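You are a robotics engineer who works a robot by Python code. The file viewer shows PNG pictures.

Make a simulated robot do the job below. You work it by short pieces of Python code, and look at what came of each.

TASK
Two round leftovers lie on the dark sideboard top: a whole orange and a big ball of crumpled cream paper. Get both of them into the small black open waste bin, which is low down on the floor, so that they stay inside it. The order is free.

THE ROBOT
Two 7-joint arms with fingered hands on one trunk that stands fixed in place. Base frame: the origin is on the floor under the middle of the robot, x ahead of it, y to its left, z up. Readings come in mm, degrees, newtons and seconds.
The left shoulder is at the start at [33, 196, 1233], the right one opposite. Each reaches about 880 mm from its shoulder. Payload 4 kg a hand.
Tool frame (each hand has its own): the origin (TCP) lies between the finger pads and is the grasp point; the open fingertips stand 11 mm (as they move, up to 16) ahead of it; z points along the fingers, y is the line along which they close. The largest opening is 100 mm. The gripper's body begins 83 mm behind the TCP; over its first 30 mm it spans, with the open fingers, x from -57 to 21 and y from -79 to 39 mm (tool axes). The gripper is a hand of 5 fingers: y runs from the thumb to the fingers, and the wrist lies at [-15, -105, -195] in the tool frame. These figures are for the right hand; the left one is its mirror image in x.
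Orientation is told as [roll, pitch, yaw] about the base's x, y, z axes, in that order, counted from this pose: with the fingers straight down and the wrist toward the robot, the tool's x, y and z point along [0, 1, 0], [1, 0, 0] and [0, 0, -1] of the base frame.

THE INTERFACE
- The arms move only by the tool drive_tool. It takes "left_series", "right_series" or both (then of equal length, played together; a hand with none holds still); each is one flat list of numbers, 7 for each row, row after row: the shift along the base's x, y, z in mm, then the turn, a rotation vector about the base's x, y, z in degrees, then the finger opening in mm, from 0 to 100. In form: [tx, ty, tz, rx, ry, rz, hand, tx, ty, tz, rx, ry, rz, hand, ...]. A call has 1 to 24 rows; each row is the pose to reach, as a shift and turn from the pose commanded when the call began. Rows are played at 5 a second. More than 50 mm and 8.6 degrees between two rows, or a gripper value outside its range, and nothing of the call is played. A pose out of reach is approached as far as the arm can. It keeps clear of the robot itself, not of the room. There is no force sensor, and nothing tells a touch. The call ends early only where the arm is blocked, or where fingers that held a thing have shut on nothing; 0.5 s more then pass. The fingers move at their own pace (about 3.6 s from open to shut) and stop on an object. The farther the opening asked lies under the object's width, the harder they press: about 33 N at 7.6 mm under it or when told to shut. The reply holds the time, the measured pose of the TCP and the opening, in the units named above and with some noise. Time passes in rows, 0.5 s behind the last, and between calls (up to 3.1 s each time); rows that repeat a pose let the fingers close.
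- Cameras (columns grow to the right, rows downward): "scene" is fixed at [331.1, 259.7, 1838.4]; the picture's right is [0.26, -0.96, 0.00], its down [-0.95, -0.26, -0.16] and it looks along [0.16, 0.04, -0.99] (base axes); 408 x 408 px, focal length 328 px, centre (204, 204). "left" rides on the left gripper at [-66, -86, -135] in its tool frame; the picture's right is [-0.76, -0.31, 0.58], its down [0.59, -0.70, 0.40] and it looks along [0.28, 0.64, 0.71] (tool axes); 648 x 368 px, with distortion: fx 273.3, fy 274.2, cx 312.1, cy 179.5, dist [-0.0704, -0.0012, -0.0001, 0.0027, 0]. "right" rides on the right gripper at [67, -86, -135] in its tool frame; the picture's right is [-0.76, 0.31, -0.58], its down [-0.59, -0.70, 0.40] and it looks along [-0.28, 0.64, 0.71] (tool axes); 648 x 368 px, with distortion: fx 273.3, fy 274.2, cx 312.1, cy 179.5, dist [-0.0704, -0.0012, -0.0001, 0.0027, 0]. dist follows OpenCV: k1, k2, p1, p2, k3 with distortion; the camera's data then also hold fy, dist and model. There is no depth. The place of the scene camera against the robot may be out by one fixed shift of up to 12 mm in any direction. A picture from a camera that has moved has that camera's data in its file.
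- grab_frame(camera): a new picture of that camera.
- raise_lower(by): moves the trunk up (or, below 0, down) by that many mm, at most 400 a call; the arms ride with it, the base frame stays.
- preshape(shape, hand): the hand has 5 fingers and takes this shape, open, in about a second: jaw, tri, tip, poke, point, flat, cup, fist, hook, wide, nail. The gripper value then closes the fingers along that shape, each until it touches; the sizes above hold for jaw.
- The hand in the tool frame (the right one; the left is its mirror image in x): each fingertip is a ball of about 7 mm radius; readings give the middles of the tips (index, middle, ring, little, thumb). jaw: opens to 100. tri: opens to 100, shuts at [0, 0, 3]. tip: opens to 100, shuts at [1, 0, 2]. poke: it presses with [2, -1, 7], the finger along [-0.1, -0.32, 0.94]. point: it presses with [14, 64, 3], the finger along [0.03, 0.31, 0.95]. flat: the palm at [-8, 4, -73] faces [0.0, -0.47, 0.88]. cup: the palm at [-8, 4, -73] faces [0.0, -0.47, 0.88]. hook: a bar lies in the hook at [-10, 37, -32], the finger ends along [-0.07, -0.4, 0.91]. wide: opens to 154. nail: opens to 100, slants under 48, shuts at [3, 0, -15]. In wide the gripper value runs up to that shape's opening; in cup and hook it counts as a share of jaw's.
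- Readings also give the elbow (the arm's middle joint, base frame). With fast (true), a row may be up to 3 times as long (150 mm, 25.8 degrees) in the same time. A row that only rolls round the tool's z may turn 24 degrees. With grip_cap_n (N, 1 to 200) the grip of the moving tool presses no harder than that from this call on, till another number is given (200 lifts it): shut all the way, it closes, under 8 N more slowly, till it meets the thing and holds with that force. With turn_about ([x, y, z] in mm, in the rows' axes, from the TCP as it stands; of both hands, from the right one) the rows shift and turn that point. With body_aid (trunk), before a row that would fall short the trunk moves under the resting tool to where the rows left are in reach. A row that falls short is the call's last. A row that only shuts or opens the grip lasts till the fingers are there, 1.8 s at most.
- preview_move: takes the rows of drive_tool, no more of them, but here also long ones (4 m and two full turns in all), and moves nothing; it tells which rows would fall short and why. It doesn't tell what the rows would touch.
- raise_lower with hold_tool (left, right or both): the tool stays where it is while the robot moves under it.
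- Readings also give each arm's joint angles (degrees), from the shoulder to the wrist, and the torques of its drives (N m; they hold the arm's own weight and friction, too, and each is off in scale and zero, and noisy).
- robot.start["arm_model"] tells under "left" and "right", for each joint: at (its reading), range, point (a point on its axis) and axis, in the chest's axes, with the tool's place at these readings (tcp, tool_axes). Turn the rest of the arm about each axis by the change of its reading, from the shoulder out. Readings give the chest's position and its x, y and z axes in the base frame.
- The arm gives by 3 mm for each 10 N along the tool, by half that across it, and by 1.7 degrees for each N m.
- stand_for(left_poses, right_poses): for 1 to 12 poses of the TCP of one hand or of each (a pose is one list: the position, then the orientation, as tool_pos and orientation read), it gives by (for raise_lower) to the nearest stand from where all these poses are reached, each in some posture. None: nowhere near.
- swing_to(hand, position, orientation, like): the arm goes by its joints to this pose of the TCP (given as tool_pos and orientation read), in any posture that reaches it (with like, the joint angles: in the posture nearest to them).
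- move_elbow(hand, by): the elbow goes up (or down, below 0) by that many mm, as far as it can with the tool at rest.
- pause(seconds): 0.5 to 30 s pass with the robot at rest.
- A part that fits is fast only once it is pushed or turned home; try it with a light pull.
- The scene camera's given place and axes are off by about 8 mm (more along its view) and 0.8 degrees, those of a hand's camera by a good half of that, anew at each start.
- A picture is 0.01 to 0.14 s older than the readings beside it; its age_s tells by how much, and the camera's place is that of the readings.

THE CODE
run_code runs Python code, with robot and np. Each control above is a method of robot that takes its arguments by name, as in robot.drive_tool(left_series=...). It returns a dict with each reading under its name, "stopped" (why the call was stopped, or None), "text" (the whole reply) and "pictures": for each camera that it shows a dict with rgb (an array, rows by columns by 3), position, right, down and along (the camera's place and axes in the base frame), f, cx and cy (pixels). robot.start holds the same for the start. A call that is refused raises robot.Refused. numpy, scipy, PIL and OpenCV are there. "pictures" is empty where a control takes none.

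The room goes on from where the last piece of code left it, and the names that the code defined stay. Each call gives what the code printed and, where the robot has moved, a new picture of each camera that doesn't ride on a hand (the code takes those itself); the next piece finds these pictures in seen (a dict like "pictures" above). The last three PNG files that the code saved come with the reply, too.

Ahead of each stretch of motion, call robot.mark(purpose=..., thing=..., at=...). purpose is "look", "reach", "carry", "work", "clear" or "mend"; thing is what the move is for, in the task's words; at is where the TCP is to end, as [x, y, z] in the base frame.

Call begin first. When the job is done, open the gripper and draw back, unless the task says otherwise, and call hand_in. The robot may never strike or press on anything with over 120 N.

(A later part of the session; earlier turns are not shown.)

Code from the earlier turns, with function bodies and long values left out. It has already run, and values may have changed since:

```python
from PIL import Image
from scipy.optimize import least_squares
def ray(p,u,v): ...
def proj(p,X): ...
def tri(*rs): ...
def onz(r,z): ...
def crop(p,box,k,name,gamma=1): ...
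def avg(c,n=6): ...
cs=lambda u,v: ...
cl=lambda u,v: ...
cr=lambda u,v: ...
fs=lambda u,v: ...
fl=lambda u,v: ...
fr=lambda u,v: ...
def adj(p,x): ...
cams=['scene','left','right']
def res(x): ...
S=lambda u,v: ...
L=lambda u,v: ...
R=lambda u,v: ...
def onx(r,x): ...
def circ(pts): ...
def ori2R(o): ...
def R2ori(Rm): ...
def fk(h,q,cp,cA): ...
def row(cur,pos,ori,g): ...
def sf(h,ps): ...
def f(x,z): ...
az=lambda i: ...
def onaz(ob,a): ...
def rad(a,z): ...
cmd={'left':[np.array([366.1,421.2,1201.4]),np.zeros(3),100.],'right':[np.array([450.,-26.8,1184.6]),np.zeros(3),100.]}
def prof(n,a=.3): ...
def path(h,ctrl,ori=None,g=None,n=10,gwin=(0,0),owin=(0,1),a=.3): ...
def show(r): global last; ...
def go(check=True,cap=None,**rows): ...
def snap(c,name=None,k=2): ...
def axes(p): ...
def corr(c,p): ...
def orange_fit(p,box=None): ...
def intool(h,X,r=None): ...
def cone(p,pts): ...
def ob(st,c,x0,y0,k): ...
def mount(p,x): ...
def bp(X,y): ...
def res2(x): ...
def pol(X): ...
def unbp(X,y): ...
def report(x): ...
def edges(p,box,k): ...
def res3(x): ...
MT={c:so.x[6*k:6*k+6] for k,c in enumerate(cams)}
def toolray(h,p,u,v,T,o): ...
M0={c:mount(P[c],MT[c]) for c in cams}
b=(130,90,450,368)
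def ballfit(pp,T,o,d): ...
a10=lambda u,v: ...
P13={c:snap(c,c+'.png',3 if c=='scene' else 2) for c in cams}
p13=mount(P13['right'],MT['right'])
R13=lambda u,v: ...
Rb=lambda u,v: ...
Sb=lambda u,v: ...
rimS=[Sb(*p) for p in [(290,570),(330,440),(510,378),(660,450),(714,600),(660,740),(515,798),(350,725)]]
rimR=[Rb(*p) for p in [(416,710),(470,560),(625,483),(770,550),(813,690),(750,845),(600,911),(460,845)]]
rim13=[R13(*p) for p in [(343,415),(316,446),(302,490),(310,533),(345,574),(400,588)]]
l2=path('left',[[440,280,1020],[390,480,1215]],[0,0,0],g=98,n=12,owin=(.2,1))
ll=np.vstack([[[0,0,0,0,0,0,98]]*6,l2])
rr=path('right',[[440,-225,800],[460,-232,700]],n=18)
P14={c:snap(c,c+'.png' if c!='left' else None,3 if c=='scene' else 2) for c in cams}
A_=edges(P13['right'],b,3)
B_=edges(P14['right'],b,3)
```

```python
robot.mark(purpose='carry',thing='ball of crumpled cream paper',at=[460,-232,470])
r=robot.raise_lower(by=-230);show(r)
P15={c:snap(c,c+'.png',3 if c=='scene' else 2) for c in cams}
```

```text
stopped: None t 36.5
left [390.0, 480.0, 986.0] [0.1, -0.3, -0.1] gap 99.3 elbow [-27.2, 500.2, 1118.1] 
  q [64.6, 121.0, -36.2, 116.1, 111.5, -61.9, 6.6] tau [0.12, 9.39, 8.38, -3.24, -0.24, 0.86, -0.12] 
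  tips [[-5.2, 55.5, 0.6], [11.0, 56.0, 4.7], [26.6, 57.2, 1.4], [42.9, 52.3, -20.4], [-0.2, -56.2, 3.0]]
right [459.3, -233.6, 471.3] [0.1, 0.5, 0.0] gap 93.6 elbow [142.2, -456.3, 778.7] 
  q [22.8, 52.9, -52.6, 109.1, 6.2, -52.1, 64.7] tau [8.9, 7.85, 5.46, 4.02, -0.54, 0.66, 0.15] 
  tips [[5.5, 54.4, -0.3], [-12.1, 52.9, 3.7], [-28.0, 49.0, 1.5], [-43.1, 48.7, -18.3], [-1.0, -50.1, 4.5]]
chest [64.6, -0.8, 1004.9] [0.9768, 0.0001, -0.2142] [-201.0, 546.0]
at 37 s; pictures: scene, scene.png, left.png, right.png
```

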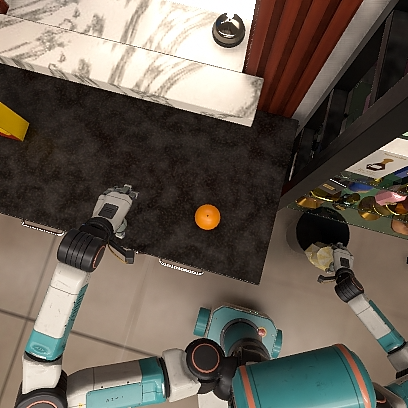

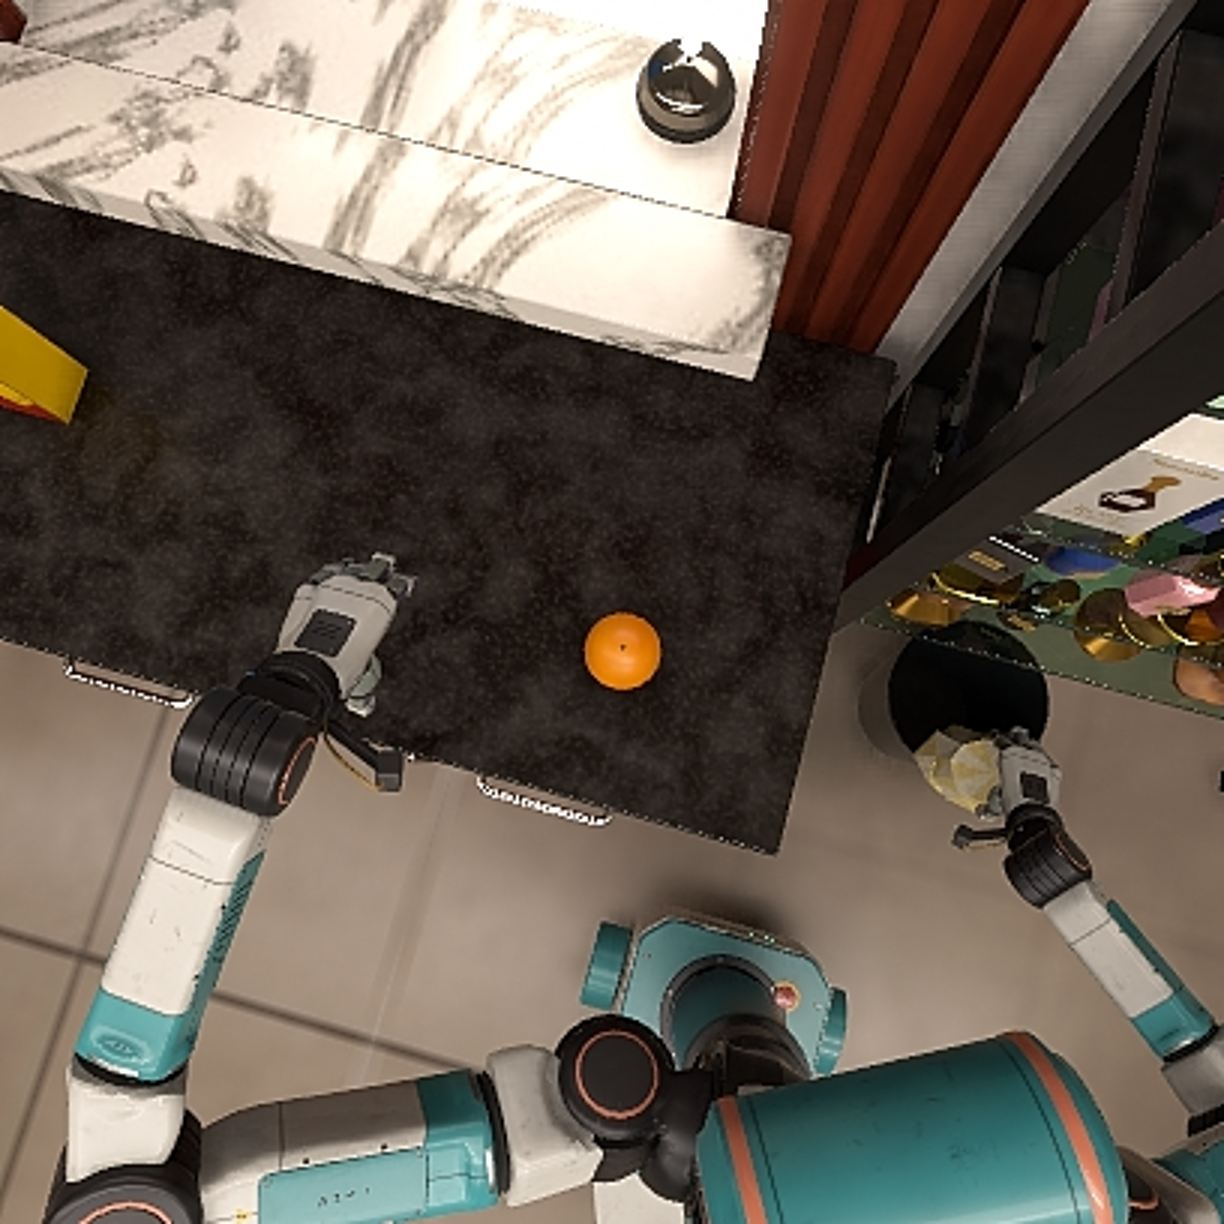

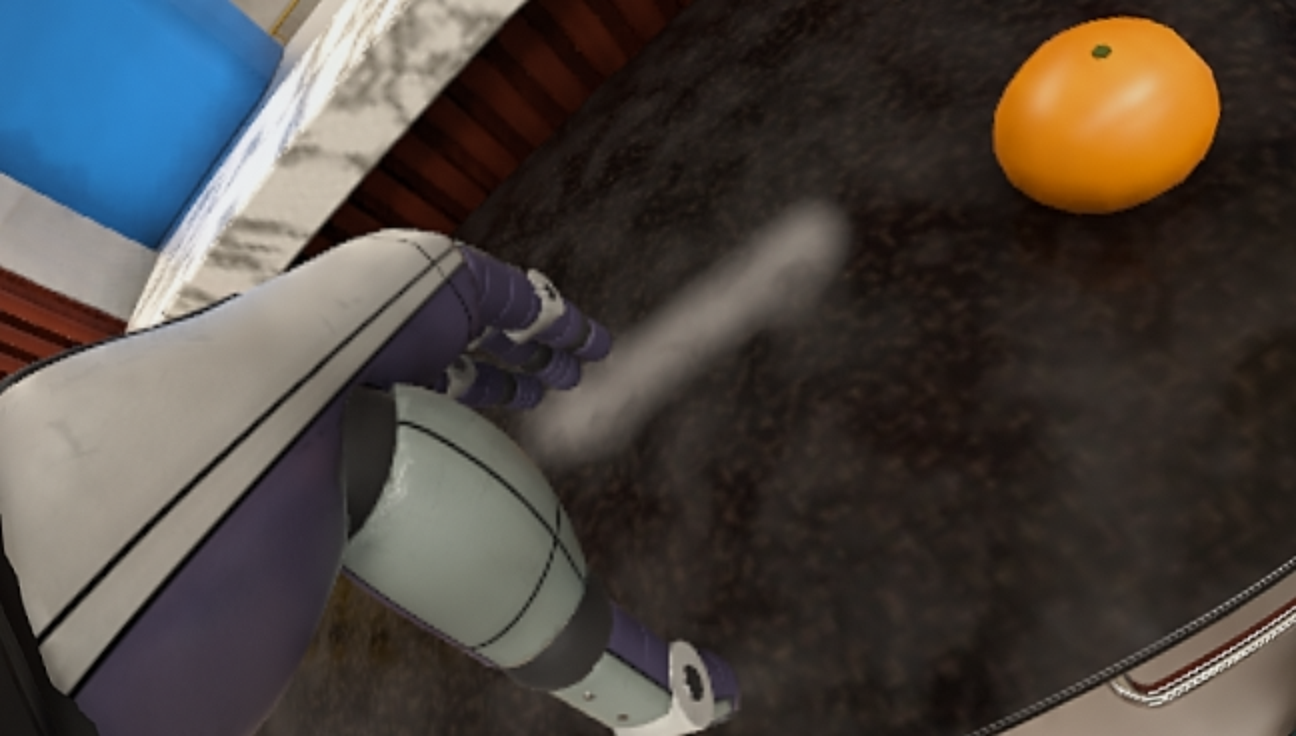

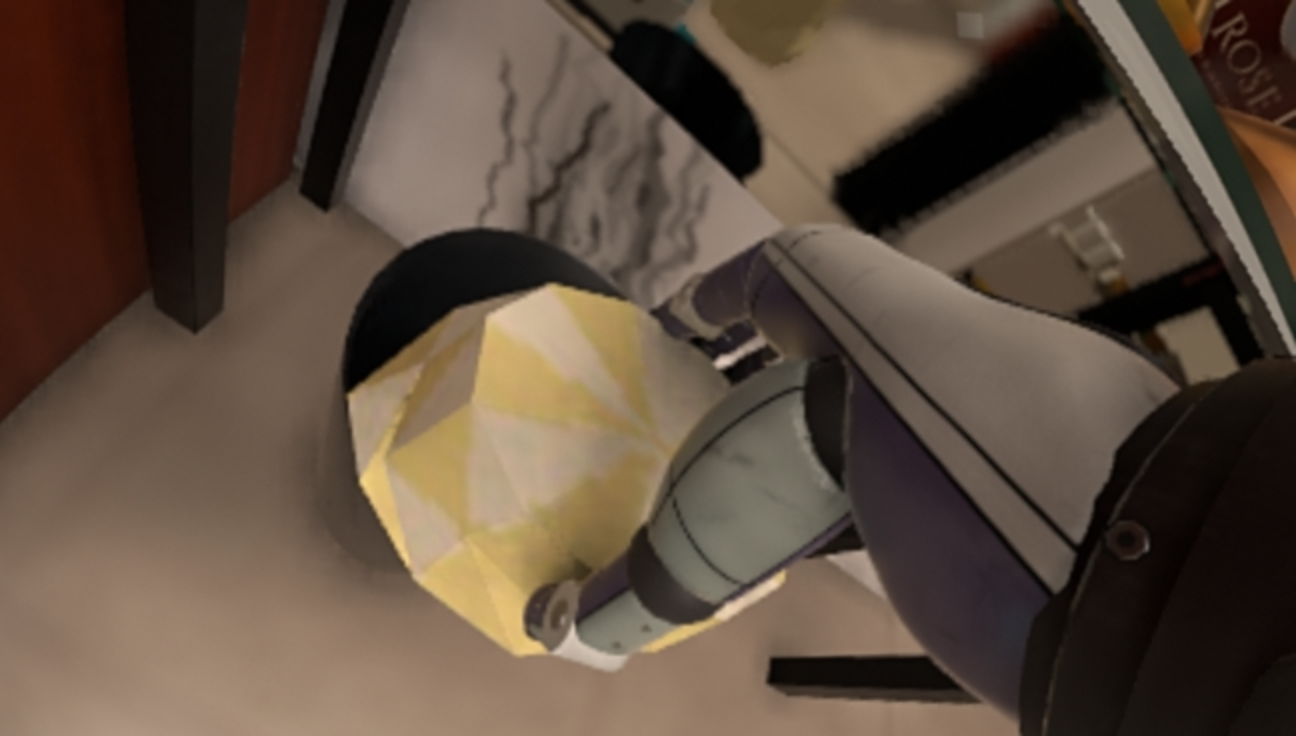

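```python
p15=mount(P15['right'],MT['right']);p14=mount(P14['right'],MT['right'])
rim15=[ray(p15,*fr(*p)[1:]) for p in [(343,375),(350,320),(375,277),(420,243),(480,227),(540,238),(590,268),(630,298)]]
rim14=[ray(p14,*fr(*p)[1:]) for p in [(385,357),(335,383),(303,428),(293,480),(312,538),(360,583),(425,599)]]
allr=rimS+rimR+rim13+rim14+rim15
fb=least_squares(lambda x:[np.hypot(*(onz(r,x[2])[:2]-x[:2]))-x[3] for r in allr],[580,-235,295,123]);BIN=fb.x;print('bin',BIN,np.abs(fb.fun).max())
print('shelf underside',[onx(ray(p15,*fr(*p)[1:]),x) for p,x in [((1160,0),585),((1118,0),585),((1296,330),585),((1080,0),610)]])
assert abs(BIN[0]-580)<10 and abs(BIN[1]+235)<10 and BIN[2]<310
cmd['right']=[np.array([459.6,-232.8,470.8]),np.zeros(3),0.]
cmd['left']=[np.array([390,480,985.5]),np.zeros(3),98.]
tx,ty=BIN[0]-1,BIN[1]+5
robot.mark(purpose='carry',thing='ball of crumpled cream paper',at=[float(tx),float(ty),305])
rr=path('right',[[530,ty,456],[tx,ty,446],[tx,ty,370],[tx,ty,305]],n=12);print(rr[:,:3]+cmd['right'][0])
go(right=rr)
P16={c:snap(c,c+'.png' if c!='left' else None,3 if c=='scene' else 2) for c in cams}
```

```text
bin [ 577.6 -233.5  300.1  122.1] 5.822205668876563
shelf underside [array([ 585. , -263.7,  640. ]), array([ 585., -256.,  631.]), array([ 585. , -419.6,  633. ]), array([ 610. , -258.6,  624.5])]
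[[ 465.3 -232.5  469.6]
 [ 481.2 -231.5  466.3]
 [ 504.4 -230.2  461.4]
 [ 530.5 -229.   455.9]
 [ 556.7 -228.5  450.1]
 [ 573.7 -228.5  430.7]
 [ 576.6 -228.5  404.1]
 [ 576.6 -228.5  377.2]
 [ 576.6 -228.5  350.5]
 [ 576.6 -228.5  326.9]
 [ 576.6 -228.5  310.7]
 [ 576.6 -228.5  305. ]]
stopped: None t 39.4
left [388.9, 480.5, 985.5] [0.1, -0.2, -0.1] gap 99.3 elbow [-28.4, 500.9, 1118.8] 
  q [64.5, 121.0, -36.3, 116.2, 111.4, -61.7, 6.7] tau [0.37, 9.58, 8.5, -3.24, -0.19, 0.77, -0.14] 
  tips [[-5.2, 55.5, 0.6], [11.0, 56.0, 4.7], [26.6, 57.2, 1.4], [42.9, 52.3, -20.4], [-0.2, -56.2, 3.0]]
right [577.5, -226.7, 305.2] [0.3, -0.1, 0.1] gap 93.3 elbow [247.0, -300.6, 714.8] 
  q [38.5, 22.0, -56.0, 44.0, 8.8, -19.7, 50.5] tau [13.56, 4.2, 3.77, 3.23, -0.17, 0.66, 0.15] 
  tips [[6.2, 53.6, 0.7], [-11.8, 52.1, 3.7], [-26.6, 49.3, 1.4], [-42.5, 47.6, -18.2], [-1.2, -51.1, 4.3]]
chest [64.5, -0.7, 1005.1] [0.9768, 0.0001, -0.214] [-201.0, 546.0]
at 39 s; pictures: scene, scene.png, right.png
```

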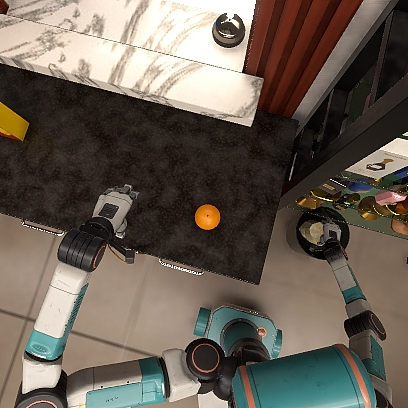

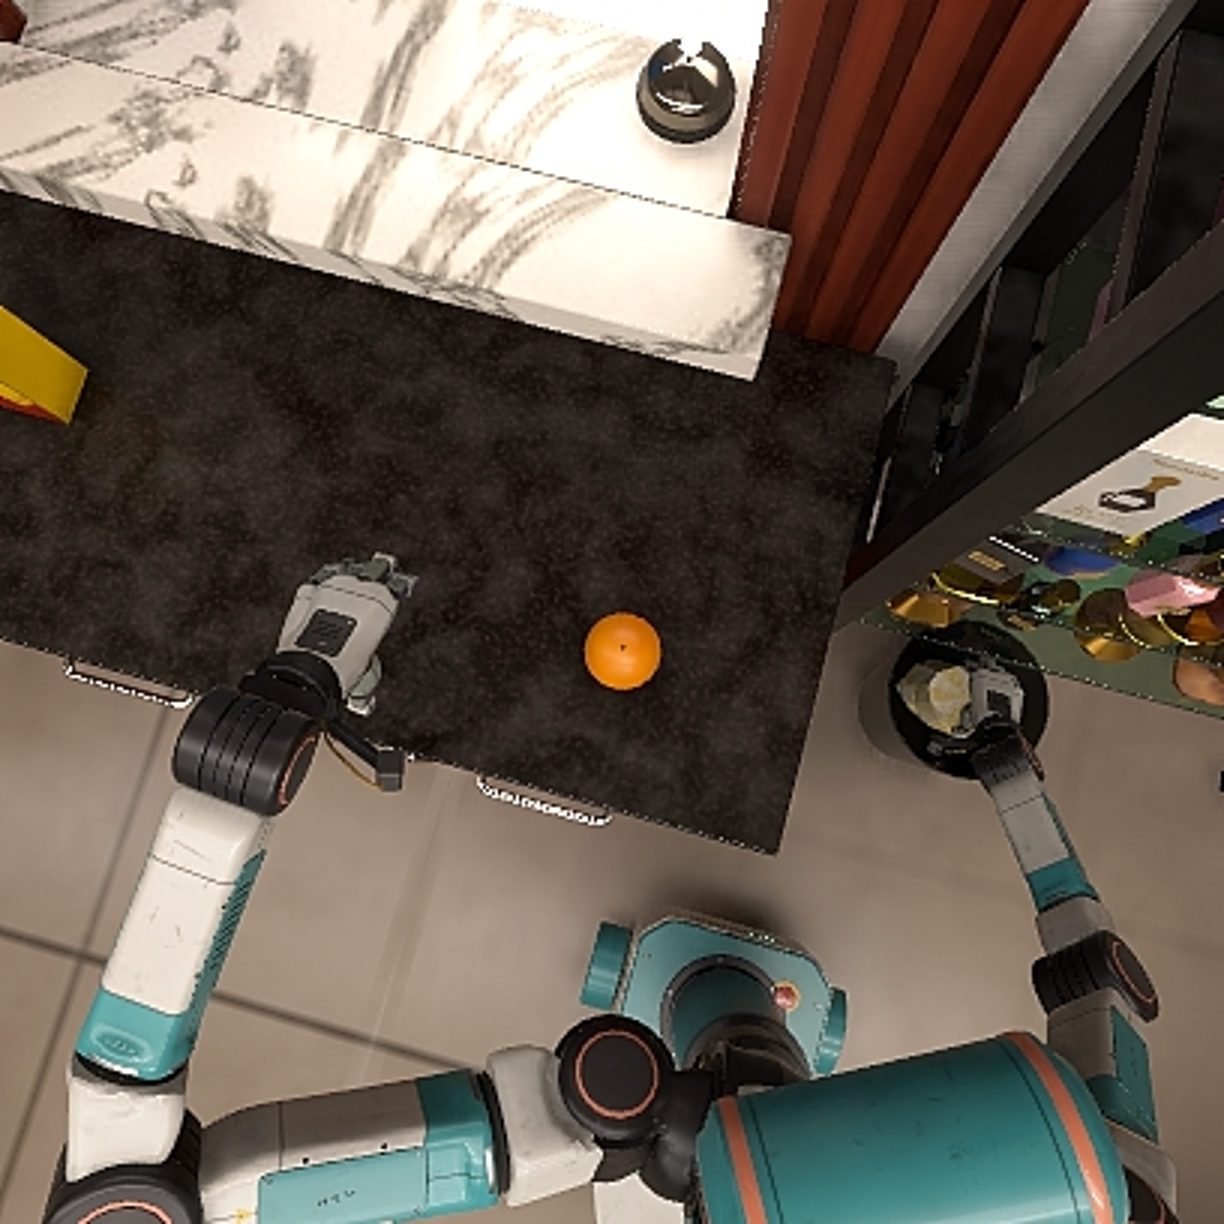

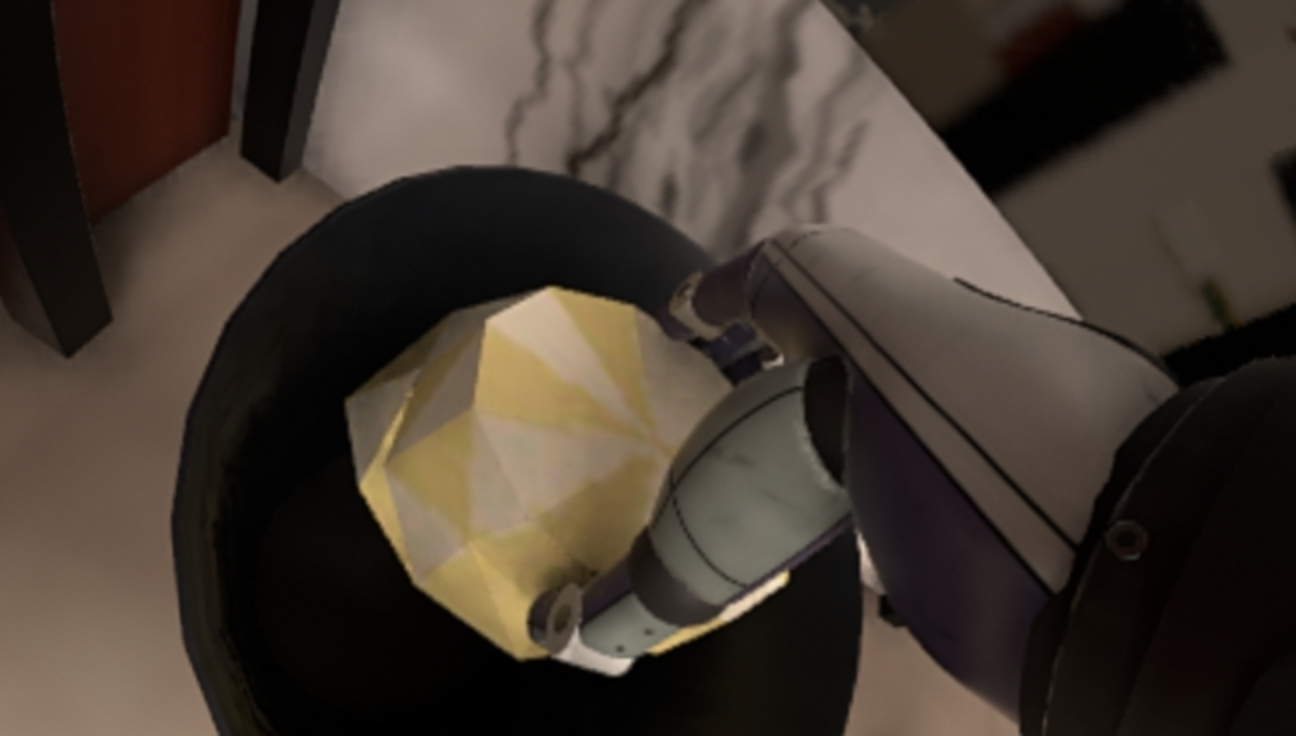

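```python
robot.mark(purpose='clear',thing='ball of crumpled cream paper',at=[float(tx),float(ty),305])
go(right=[[0,0,0,0,0,0,134]])
P17={c:snap(c) for c in cams}
crop(P17['right'],(0,0,648,368),2,'right.png',.6)
crop(P17['scene'],(260,160,400,300),6,'a.png',.6)
rs,_=orange_fit(mount(P17['scene'],MT['scene']),(150,170,260,270));rl,al=orange_fit(mount(P17['left'],MT['left']),(470,0,648,130))
OR,e=tri(rs,rl);print(OR,e,np.linalg.norm(OR-rl[0])*np.sin(al))
```

```text
stopped: None t 41.3
left [388.9, 480.4, 985.4] [0.1, -0.2, -0.1] gap 99.3 elbow [-28.4, 500.9, 1118.8] 
  q [64.5, 121.0, -36.4, 116.2, 111.4, -61.7, 6.7] tau [0.68, 9.83, 8.46, -2.98, -0.17, 0.76, -0.12] 
  tips [[-5.2, 55.5, 0.6], [11.0, 56.0, 4.7], [26.6, 57.2, 1.4], [42.9, 52.3, -20.4], [-0.2, -56.2, 3.0]]
right [577.3, -226.9, 305.3] [0.3, -0.1, 0.0] gap 133.4 elbow [244.9, -303.9, 712.8] 
  q [38.4, 22.1, -55.9, 44.1, 8.7, -19.8, 50.6] tau [13.96, 3.68, 3.44, 2.81, -0.08, 0.73, 0.1] 
  tips [[6.4, 72.5, -10.8], [-10.5, 74.3, -6.9], [-28.4, 74.1, -11.1], [-44.5, 70.4, -35.2], [-0.3, -76.0, -6.0]]
chest [64.4, -0.8, 1005.1] [0.9768, 0.0001, -0.2139] [-201.0, 546.0]
[440.6 281.3 919.3] [0.3, 0.3] 34.20769872291924
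at 41 s; pictures: scene, right.png, a.png
```

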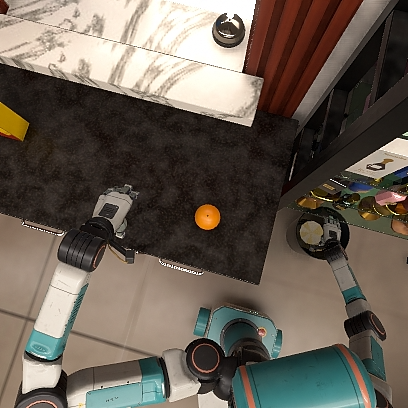

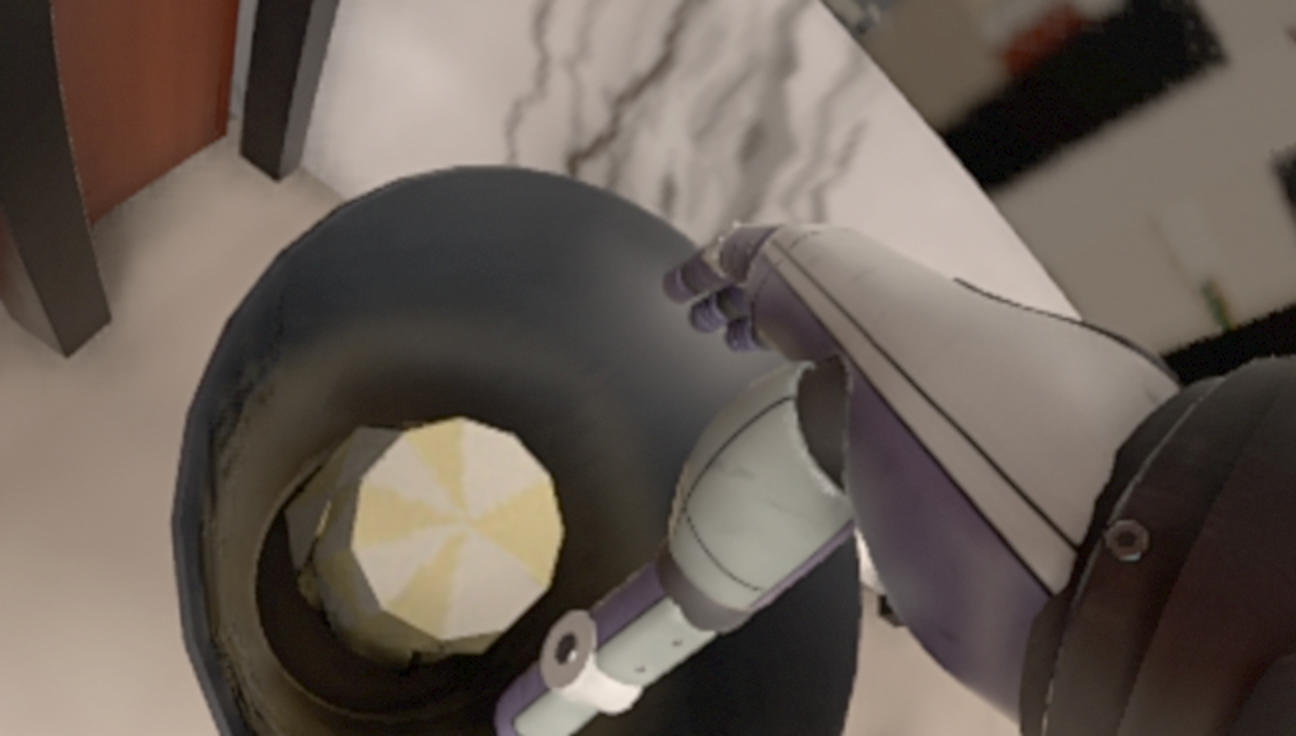

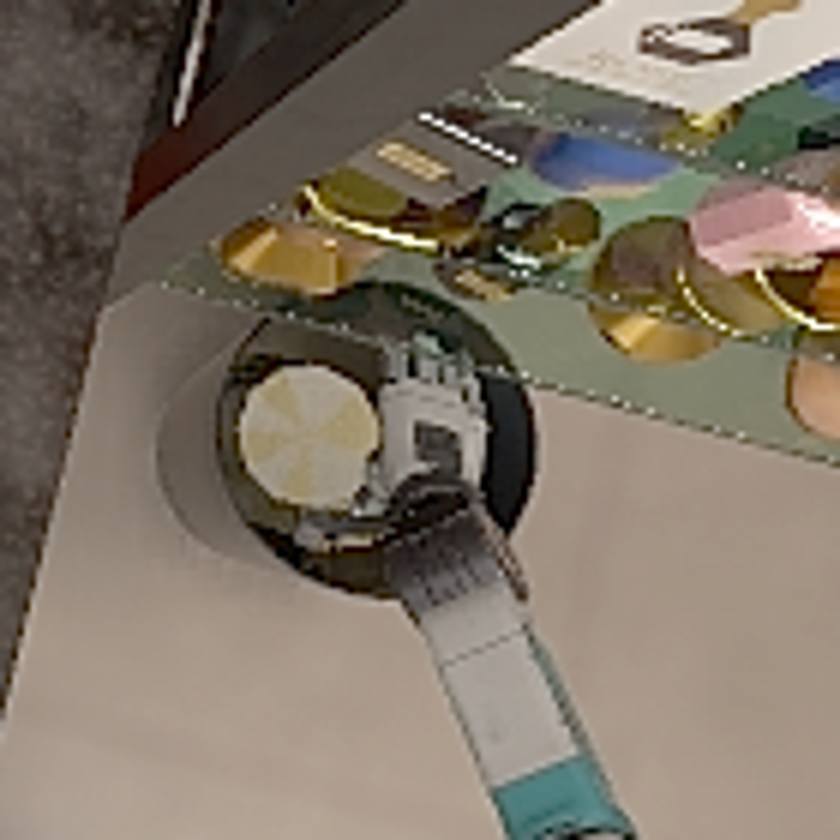

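```python
yaw=40
xo=ori2R([0,0,yaw])[:,0]
GP=np.array([OR[0],OR[1],911.])+5*xo
rr=path('right',[[570,-226,360],[465,-190,440],[460,-90,720],[455,-50,990],[445,150,990],[GP[0],GP[1],985]],[0,0,yaw],g=100,n=24,gwin=(0,.2),owin=(.15,.7),a=.17)
print(np.c_[rr[:,:3]+cmd['right'][0],rr[:,5:]],np.linalg.norm(np.diff(rr[:,:3],axis=0),axis=1).max())
print(robot.preview_move(right_series=[float(x) for x in rr.ravel()])['text'])
```

```text
[[ 575.1 -227.9  314.5    0.   132.4]
 [ 567.  -225.1  340.1    0.   128. ]
 [ 545.7 -217.7  373.7    0.   121.4]
 [ 511.5 -205.8  405.1    0.   113.6]
 [ 485.3 -190.1  443.8    1.3  105.5]
 [ 471.6 -173.3  488.2    4.8  100. ]
 [ 464.9 -156.4  534.3    8.2  100. ]
 [ 462.5 -139.7  580.9   11.7  100. ]
 [ 461.6 -123.7  627.8   15.1  100. ]
 [ 460.8 -109.3  675.2   18.6  100. ]
 [ 459.9  -96.4  723.1   22.   100. ]
 [ 459.   -85.2  771.4   25.5  100. ]
 [ 458.1  -75.7  820.    29.   100. ]
 [ 457.2  -67.7  868.9   32.4  100. ]
 [ 456.   -54.   916.5   35.9  100. ]
 [ 454.3  -28.1  958.3   39.3  100. ]
 [ 451.9   13.2  984.6   40.   100. ]
 [ 449.4   62.2  990.    40.   100. ]
 [ 446.8  111.7  989.6   40.   100. ]
 [ 444.2  161.2  988.7   40.   100. ]
 [ 441.6  209.1  987.5   40.   100. ]
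 [ 439.4  249.3  986.3   40.   100. ]
 [ 437.9  275.9  985.3   40.   100. ]
 [ 437.4  285.1  985.    40.   100. ]] 49.567081948217286
every row is in reach
right fingertips at the last pose, as now bent (base frame): [[489.0, 338.0, 995.0], [501.0, 325.0, 991.0], [512.0, 312.0, 995.0], [520.0, 297.0, 1019.0], [379.0, 237.0, 990.0]]
at 41 s; pictures: scene
```

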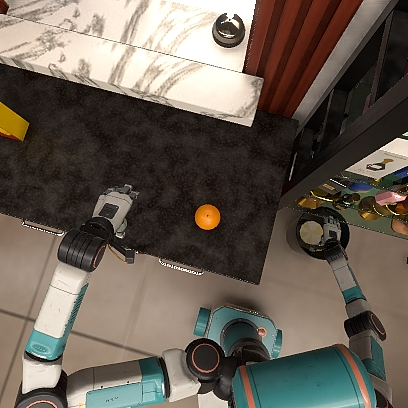

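```python
robot.mark(purpose='reach',thing='orange',at=[float(x) for x in GP])
go(right=rr)
P18={c:snap(c,c+'.png',3 if c=='scene' else 2) for c in cams}
rr_,ar=orange_fit(mount(P18['right'],MT['right']),(180,180,360,350));rl,al=orange_fit(mount(P17['left'],MT['left']),(470,0,648,130))
X,e=tri(rr_,rl);print(X,e,np.linalg.norm(X-rr_[0])*np.sin(ar),intool('right',X),intool('right',onz(rr_,917)))
```

```text
stopped: None t 46.6
left [389.0, 480.3, 985.2] [0.1, -0.2, -0.1] gap 99.3 elbow [-30.1, 496.9, 1117.3] 
  q [64.6, 121.1, -36.3, 116.2, 111.4, -61.8, 6.7] tau [1.04, 9.48, 8.61, -3.35, -0.16, 0.75, -0.14] 
  tips [[-5.2, 55.5, 0.6], [11.0, 56.0, 4.7], [26.6, 57.2, 1.4], [42.9, 52.3, -20.4], [-0.2, -56.2, 3.0]]
right [436.9, 286.0, 984.9] [-0.2, 0.2, 39.8] gap 99.3 elbow [388.0, -105.2, 1137.6] 
  q [126.0, -10.1, -81.0, 86.1, 80.8, -77.2, 61.3] tau [15.82, 4.99, 7.55, -2.84, -0.53, 0.67, 0.14] 
  tips [[5.7, 55.8, 0.5], [-11.0, 57.2, 2.0], [-27.2, 57.7, 0.0], [-44.3, 53.9, -21.3], [0.0, -57.6, 2.9]]
chest [65.5, -0.2, 1003.3] [0.9766, 0.0, -0.215] [-201.0, 546.0]
[441.2 280.4 917.5] [0.7, 0.7] 35.377847663969106 [-6.8 -0.1 67.4] [-6.5 -0.5 67.9]
at 47 s; pictures: scene, scene.png, left.png, right.png
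```

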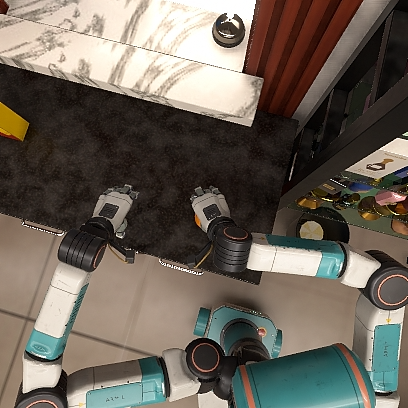

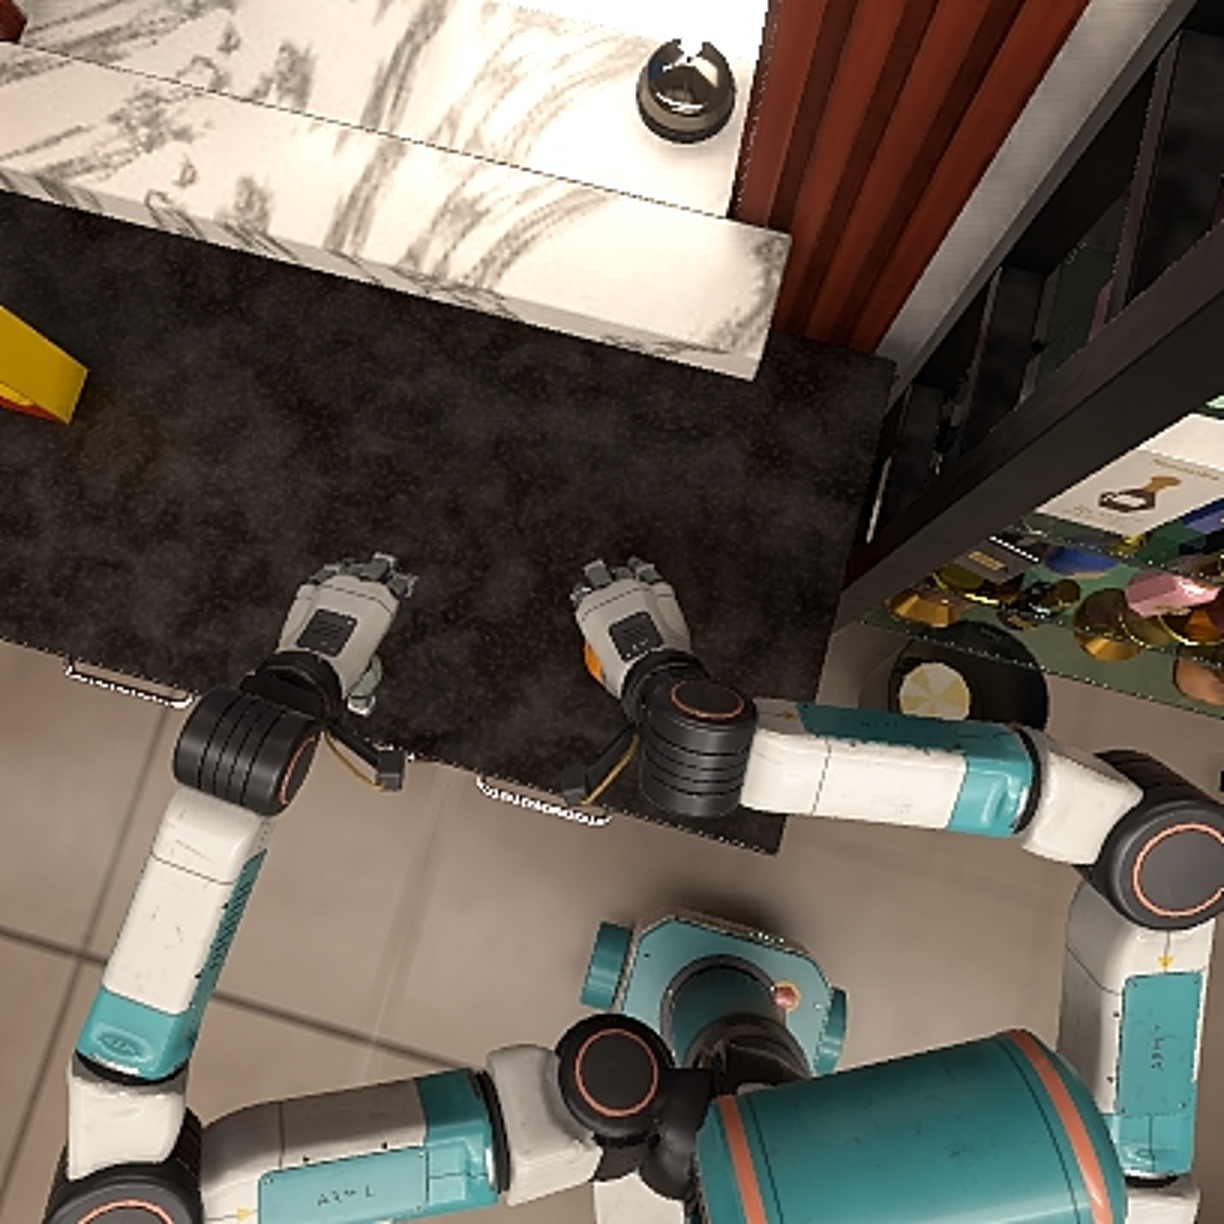

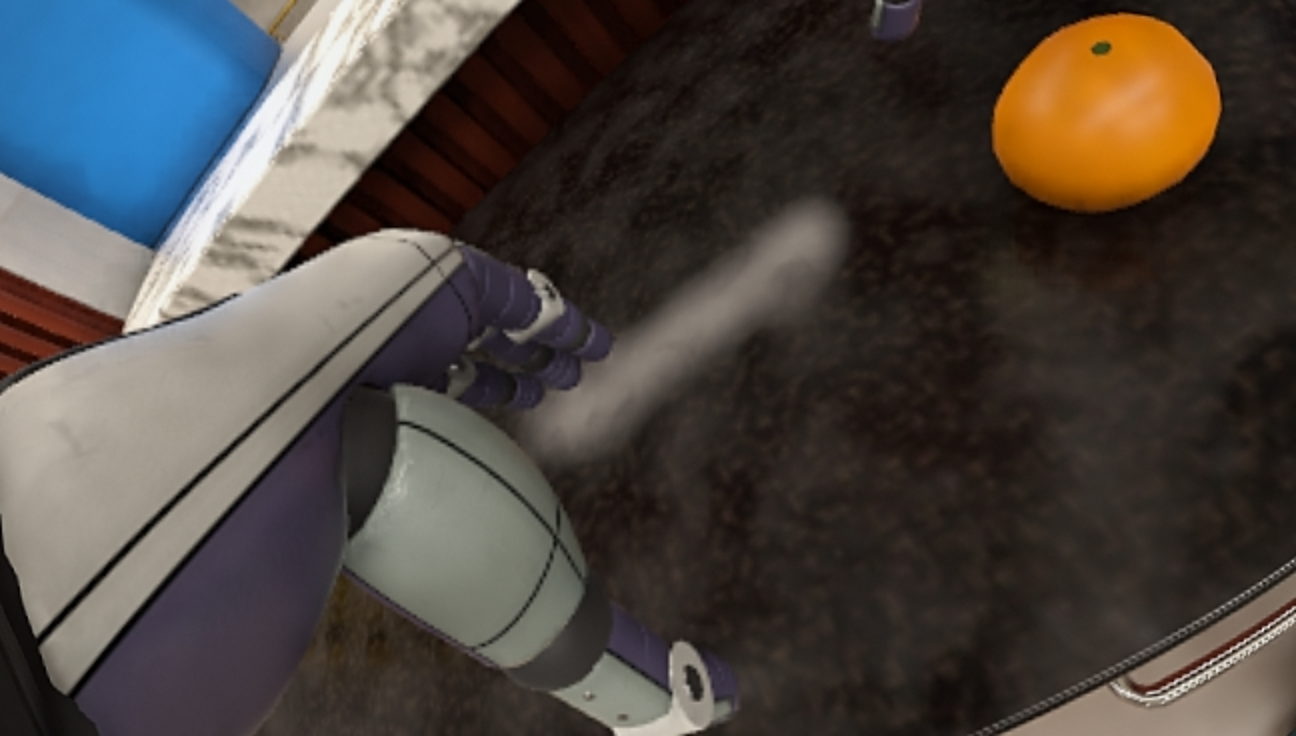

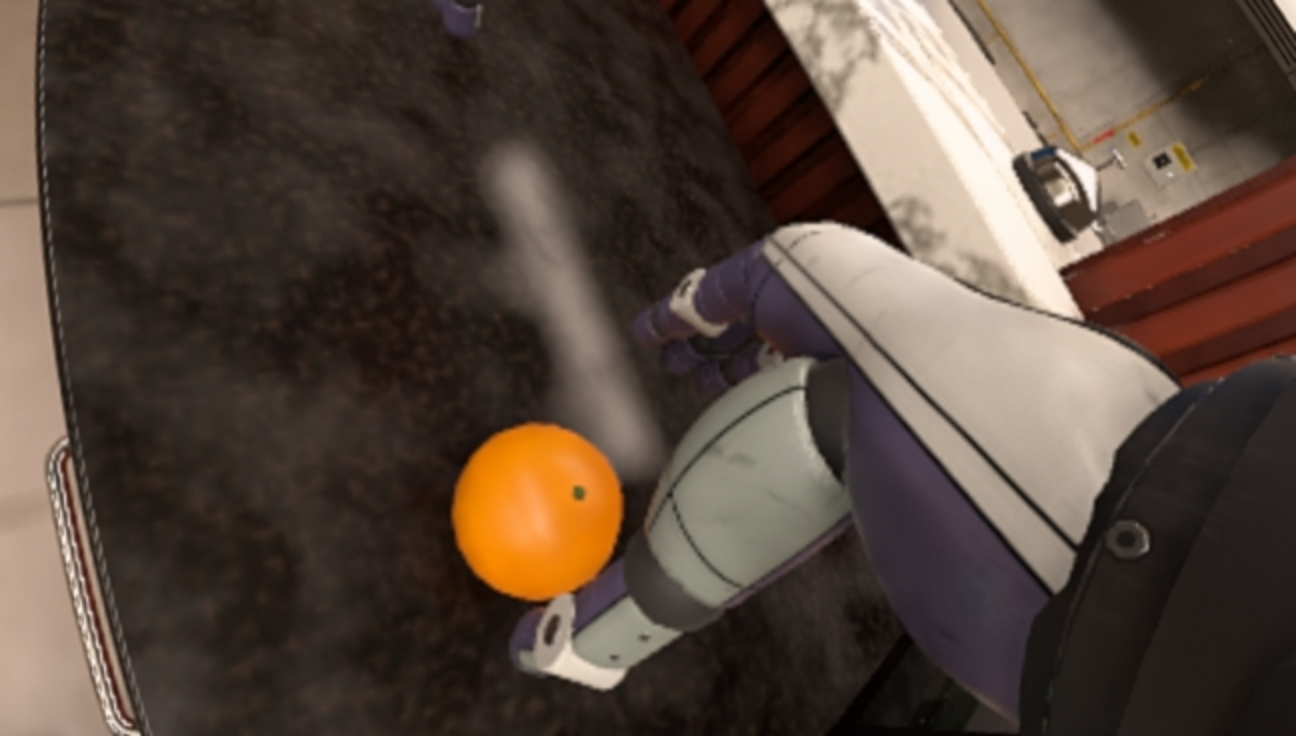

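```python
robot.mark(purpose='reach',thing='orange',at=[438.5,283.8,911])
mv=path('right',[[438.5,283.8,911]],n=6);sh=mv[-1].copy();sh[6]=0
go(right=np.vstack([mv,sh]),cap=16)
P19={c:snap(c,c+'.png' if c!='scene' else None,2) for c in cams}
p17=mount(P17['right'],MT['right'])
print('ball top in bin',tri(ray(p17,*fr(463,523)[1:]),ray(M0['scene'],*fs(935,697)[1:])))
print([ (z,circ([onz(ray(p17,*fr(*p)[1:]),z) for p in [(462,416),(514,433),(551,473),(565,532),(549,590),(504,630),(444,640),(385,613),(351,553),(361,484),(404,433)]])) for z in (140,150,160)])
for o in ([0,0,0],[0,-8,0]):
  for z in (280,265,250):
    print(o,z,robot.preview_move(right_series=row(cmd['right'],[455,-50,960],[0,0,35],0)+row(cmd['right'],[465,-180,470],[0,0,5],0)+row(cmd['right'],[575,-228,z],o,0))['text'][:120])
```

```text
stopped: None t 51.5
left [390.3, 478.7, 984.4] [0.1, -0.2, -0.1] gap 99.3 elbow [-30.1, 496.9, 1117.3] 
  q [64.7, 121.1, -36.3, 116.2, 111.5, -61.9, 6.7] tau [0.87, 10.21, 8.58, -2.94, -0.14, 0.83, -0.13] 
  tips [[-5.2, 55.5, 0.6], [11.0, 56.0, 4.7], [26.6, 57.2, 1.4], [42.9, 52.3, -20.4], [-0.2, -56.2, 3.0]]
right [436.4, 286.8, 910.0] [-0.1, 0.2, 39.8] gap 61.7 elbow [393.3, -106.7, 1122.0] 
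  q [124.3, -9.6, -91.2, 91.7, 77.3, -68.3, 68.5] tau [16.36, 4.05, 8.08, -3.14, -0.7, 0.61, 0.15] 
  tips [[6.0, 35.0, 3.8], [-11.1, 35.2, 3.5], [-26.7, 32.0, 0.4], [-43.2, 53.9, -22.0], [0.1, -38.4, 2.7]]
chest [65.1, -0.2, 1003.2] [0.9766, 0.0002, -0.2149] [-201.0, 546.0]
ball top in bin (array([ 590.7, -234.5,  122.8]), [0.6, 0.6])
[(140, (array([ 587.7, -233.6]), np.float64(62.21429184822408))), (150, (array([ 584.4, -231.2]), np.float64(60.17295874917547))), (160, (array([ 581. , -228.8]), np.float64(58.13162565012753)))]
[0, 0, 0] 280 every row is in reach
right fingertips at the last pose, as now bent (base frame): [[610.0, -221.0, 275.0], [611.0, -238
[0, 0, 0] 265 every row is in reach
right fingertips at the last pose, as now bent (base frame): [[610.0, -221.0, 260.0], [611.0, -238
[0, 0, 0] 250 right hand would fall short: row 3 (row 3: the arm is stretched; short by 14.0 mm and 0.0 degrees; the last pose is in r
[0, -8, 0] 280 every row is in reach
right fingertips at the last pose, as now bent (base frame): [[610.0, -221.0, 280.0], [611.0, -238
[0, -8, 0] 265 every row is in reach
right fingertips at the last pose, as now bent (base frame): [[610.0, -221.0, 265.0], [611.0, -238
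[0, -8, 0] 250 right hand would fall short: row 3 (row 3: joint 7 at its end (1 is at the shoulder); short by 12.0 mm and 0.0 degrees;
at 51 s; pictures: scene, left.png, right.png
```

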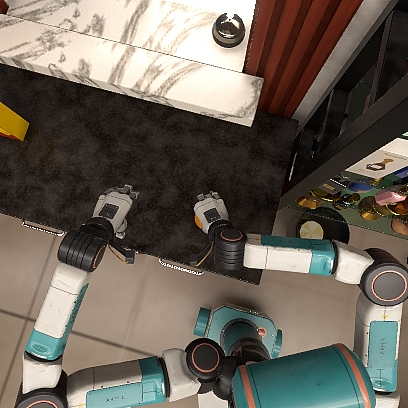

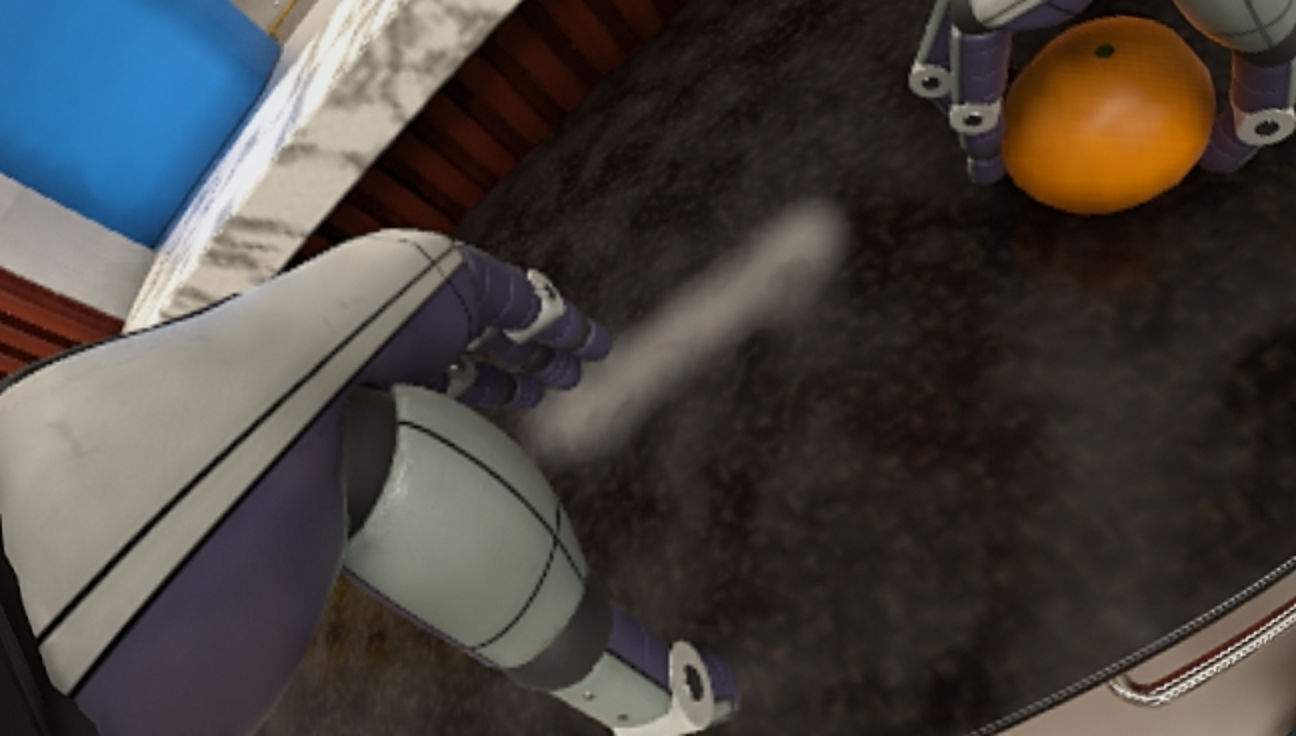

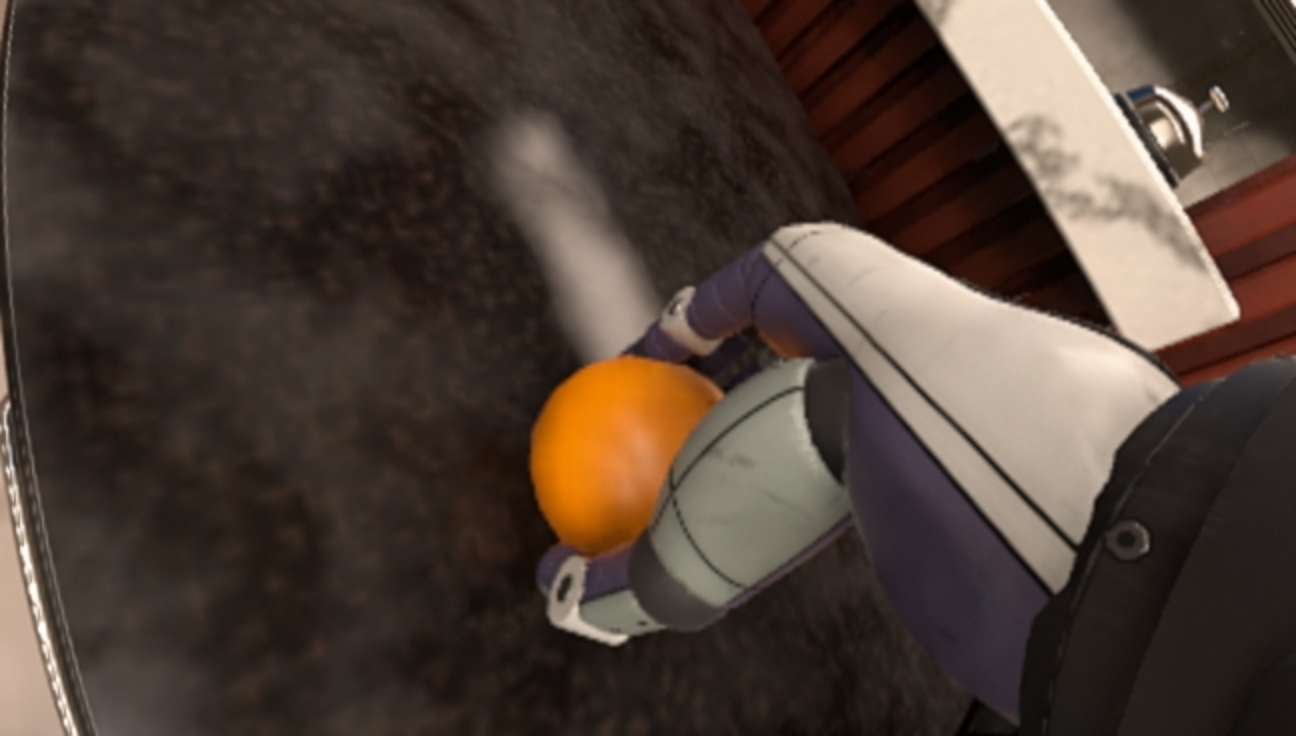

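```python
robot.mark(purpose='carry',thing='orange',at=[578,-228,272])
rr=path('right',[[438.5,280,962],[448,120,968],[455,-55,955],[460,-95,720],[465,-190,435],[578,-228,380]],[0,0,0],n=24,owin=(.3,.88),a=.16)
print(np.c_[rr[:,:3]+cmd['right'][0],rr[:,5:]],np.linalg.norm(np.diff(rr[:,:3],axis=0),axis=1).max())
go(right=rr)
P20={c:snap(c,c+'.png' if c!='left' else None,3 if c=='scene' else 2) for c in cams}
```

```text
[[ 438.5  282.3  920.5   -0.     0. ]
 [ 439.2  269.4  943.4   -0.     0. ]
 [ 441.2  234.5  960.7   -0.     0. ]
 [ 443.9  189.3  965.4   -0.     0. ]
 [ 446.4  143.   965.9   -0.     0. ]
 [ 448.7   96.7  965.    -0.     0. ]
 [ 450.8   50.5  962.7   -0.     0. ]
 [ 452.7    4.8  956.1   -0.8    0. ]
 [ 454.5  -34.1  931.7   -4.1    0. ]
 [ 456.1  -59.2  893.1   -7.3    0. ]
 [ 457.3  -72.9  848.9  -10.6    0. ]
 [ 458.2  -81.3  803.3  -13.8    0. ]
 [ 459.1  -91.   758.   -17.1    0. ]
 [ 460.  -102.1  712.9  -20.3    0. ]
 [ 460.9 -114.3  668.2  -23.6    0. ]
 [ 461.7 -127.6  623.8  -26.8    0. ]
 [ 462.5 -141.8  579.7  -30.1    0. ]
 [ 465.8 -156.8  536.   -33.3    0. ]
 [ 476.  -172.6  493.6  -36.6    0. ]
 [ 494.2 -188.8  454.3  -39.8    0. ]
 [ 520.4 -204.5  420.6  -40.     0. ]
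 [ 548.8 -217.3  396.9  -40.     0. ]
 [ 570.2 -225.3  384.   -40.     0. ]
 [ 578.  -228.   380.   -40.     0. ]] 46.36333013170461
stopped: None t 57.3
left [389.7, 480.2, 984.3] [0.1, -0.2, -0.1] gap 99.3 elbow [-30.1, 496.9, 1117.3] 
  q [64.6, 120.9, -36.4, 116.2, 111.3, -61.7, 6.7] tau [0.49, 9.57, 8.62, -3.1, -0.17, 0.76, -0.11] 
  tips [[-5.2, 55.5, 0.6], [11.0, 56.0, 4.7], [26.6, 57.2, 1.4], [42.9, 52.3, -20.4], [-0.2, -56.2, 3.0]]
right [579.7, -226.9, 379.3] [0.0, 0.1, 0.1] gap 61.3 elbow [312.2, -371.7, 815.0] 
  q [65.6, 35.8, -110.1, 68.4, 8.0, -29.9, 99.3] tau [16.88, 3.67, 5.64, 0.21, -0.29, 0.03, 0.1] 
  tips [[5.8, 35.8, 3.9], [-11.1, 35.2, 3.5], [-26.7, 32.0, 0.4], [-43.2, 53.9, -22.0], [0.1, -38.4, 2.7]]
chest [65.2, 0.1, 1005.1] [0.9768, 0.0002, -0.2143] [-201.0, 546.0]
at 57 s; pictures: scene, scene.png, right.png
```

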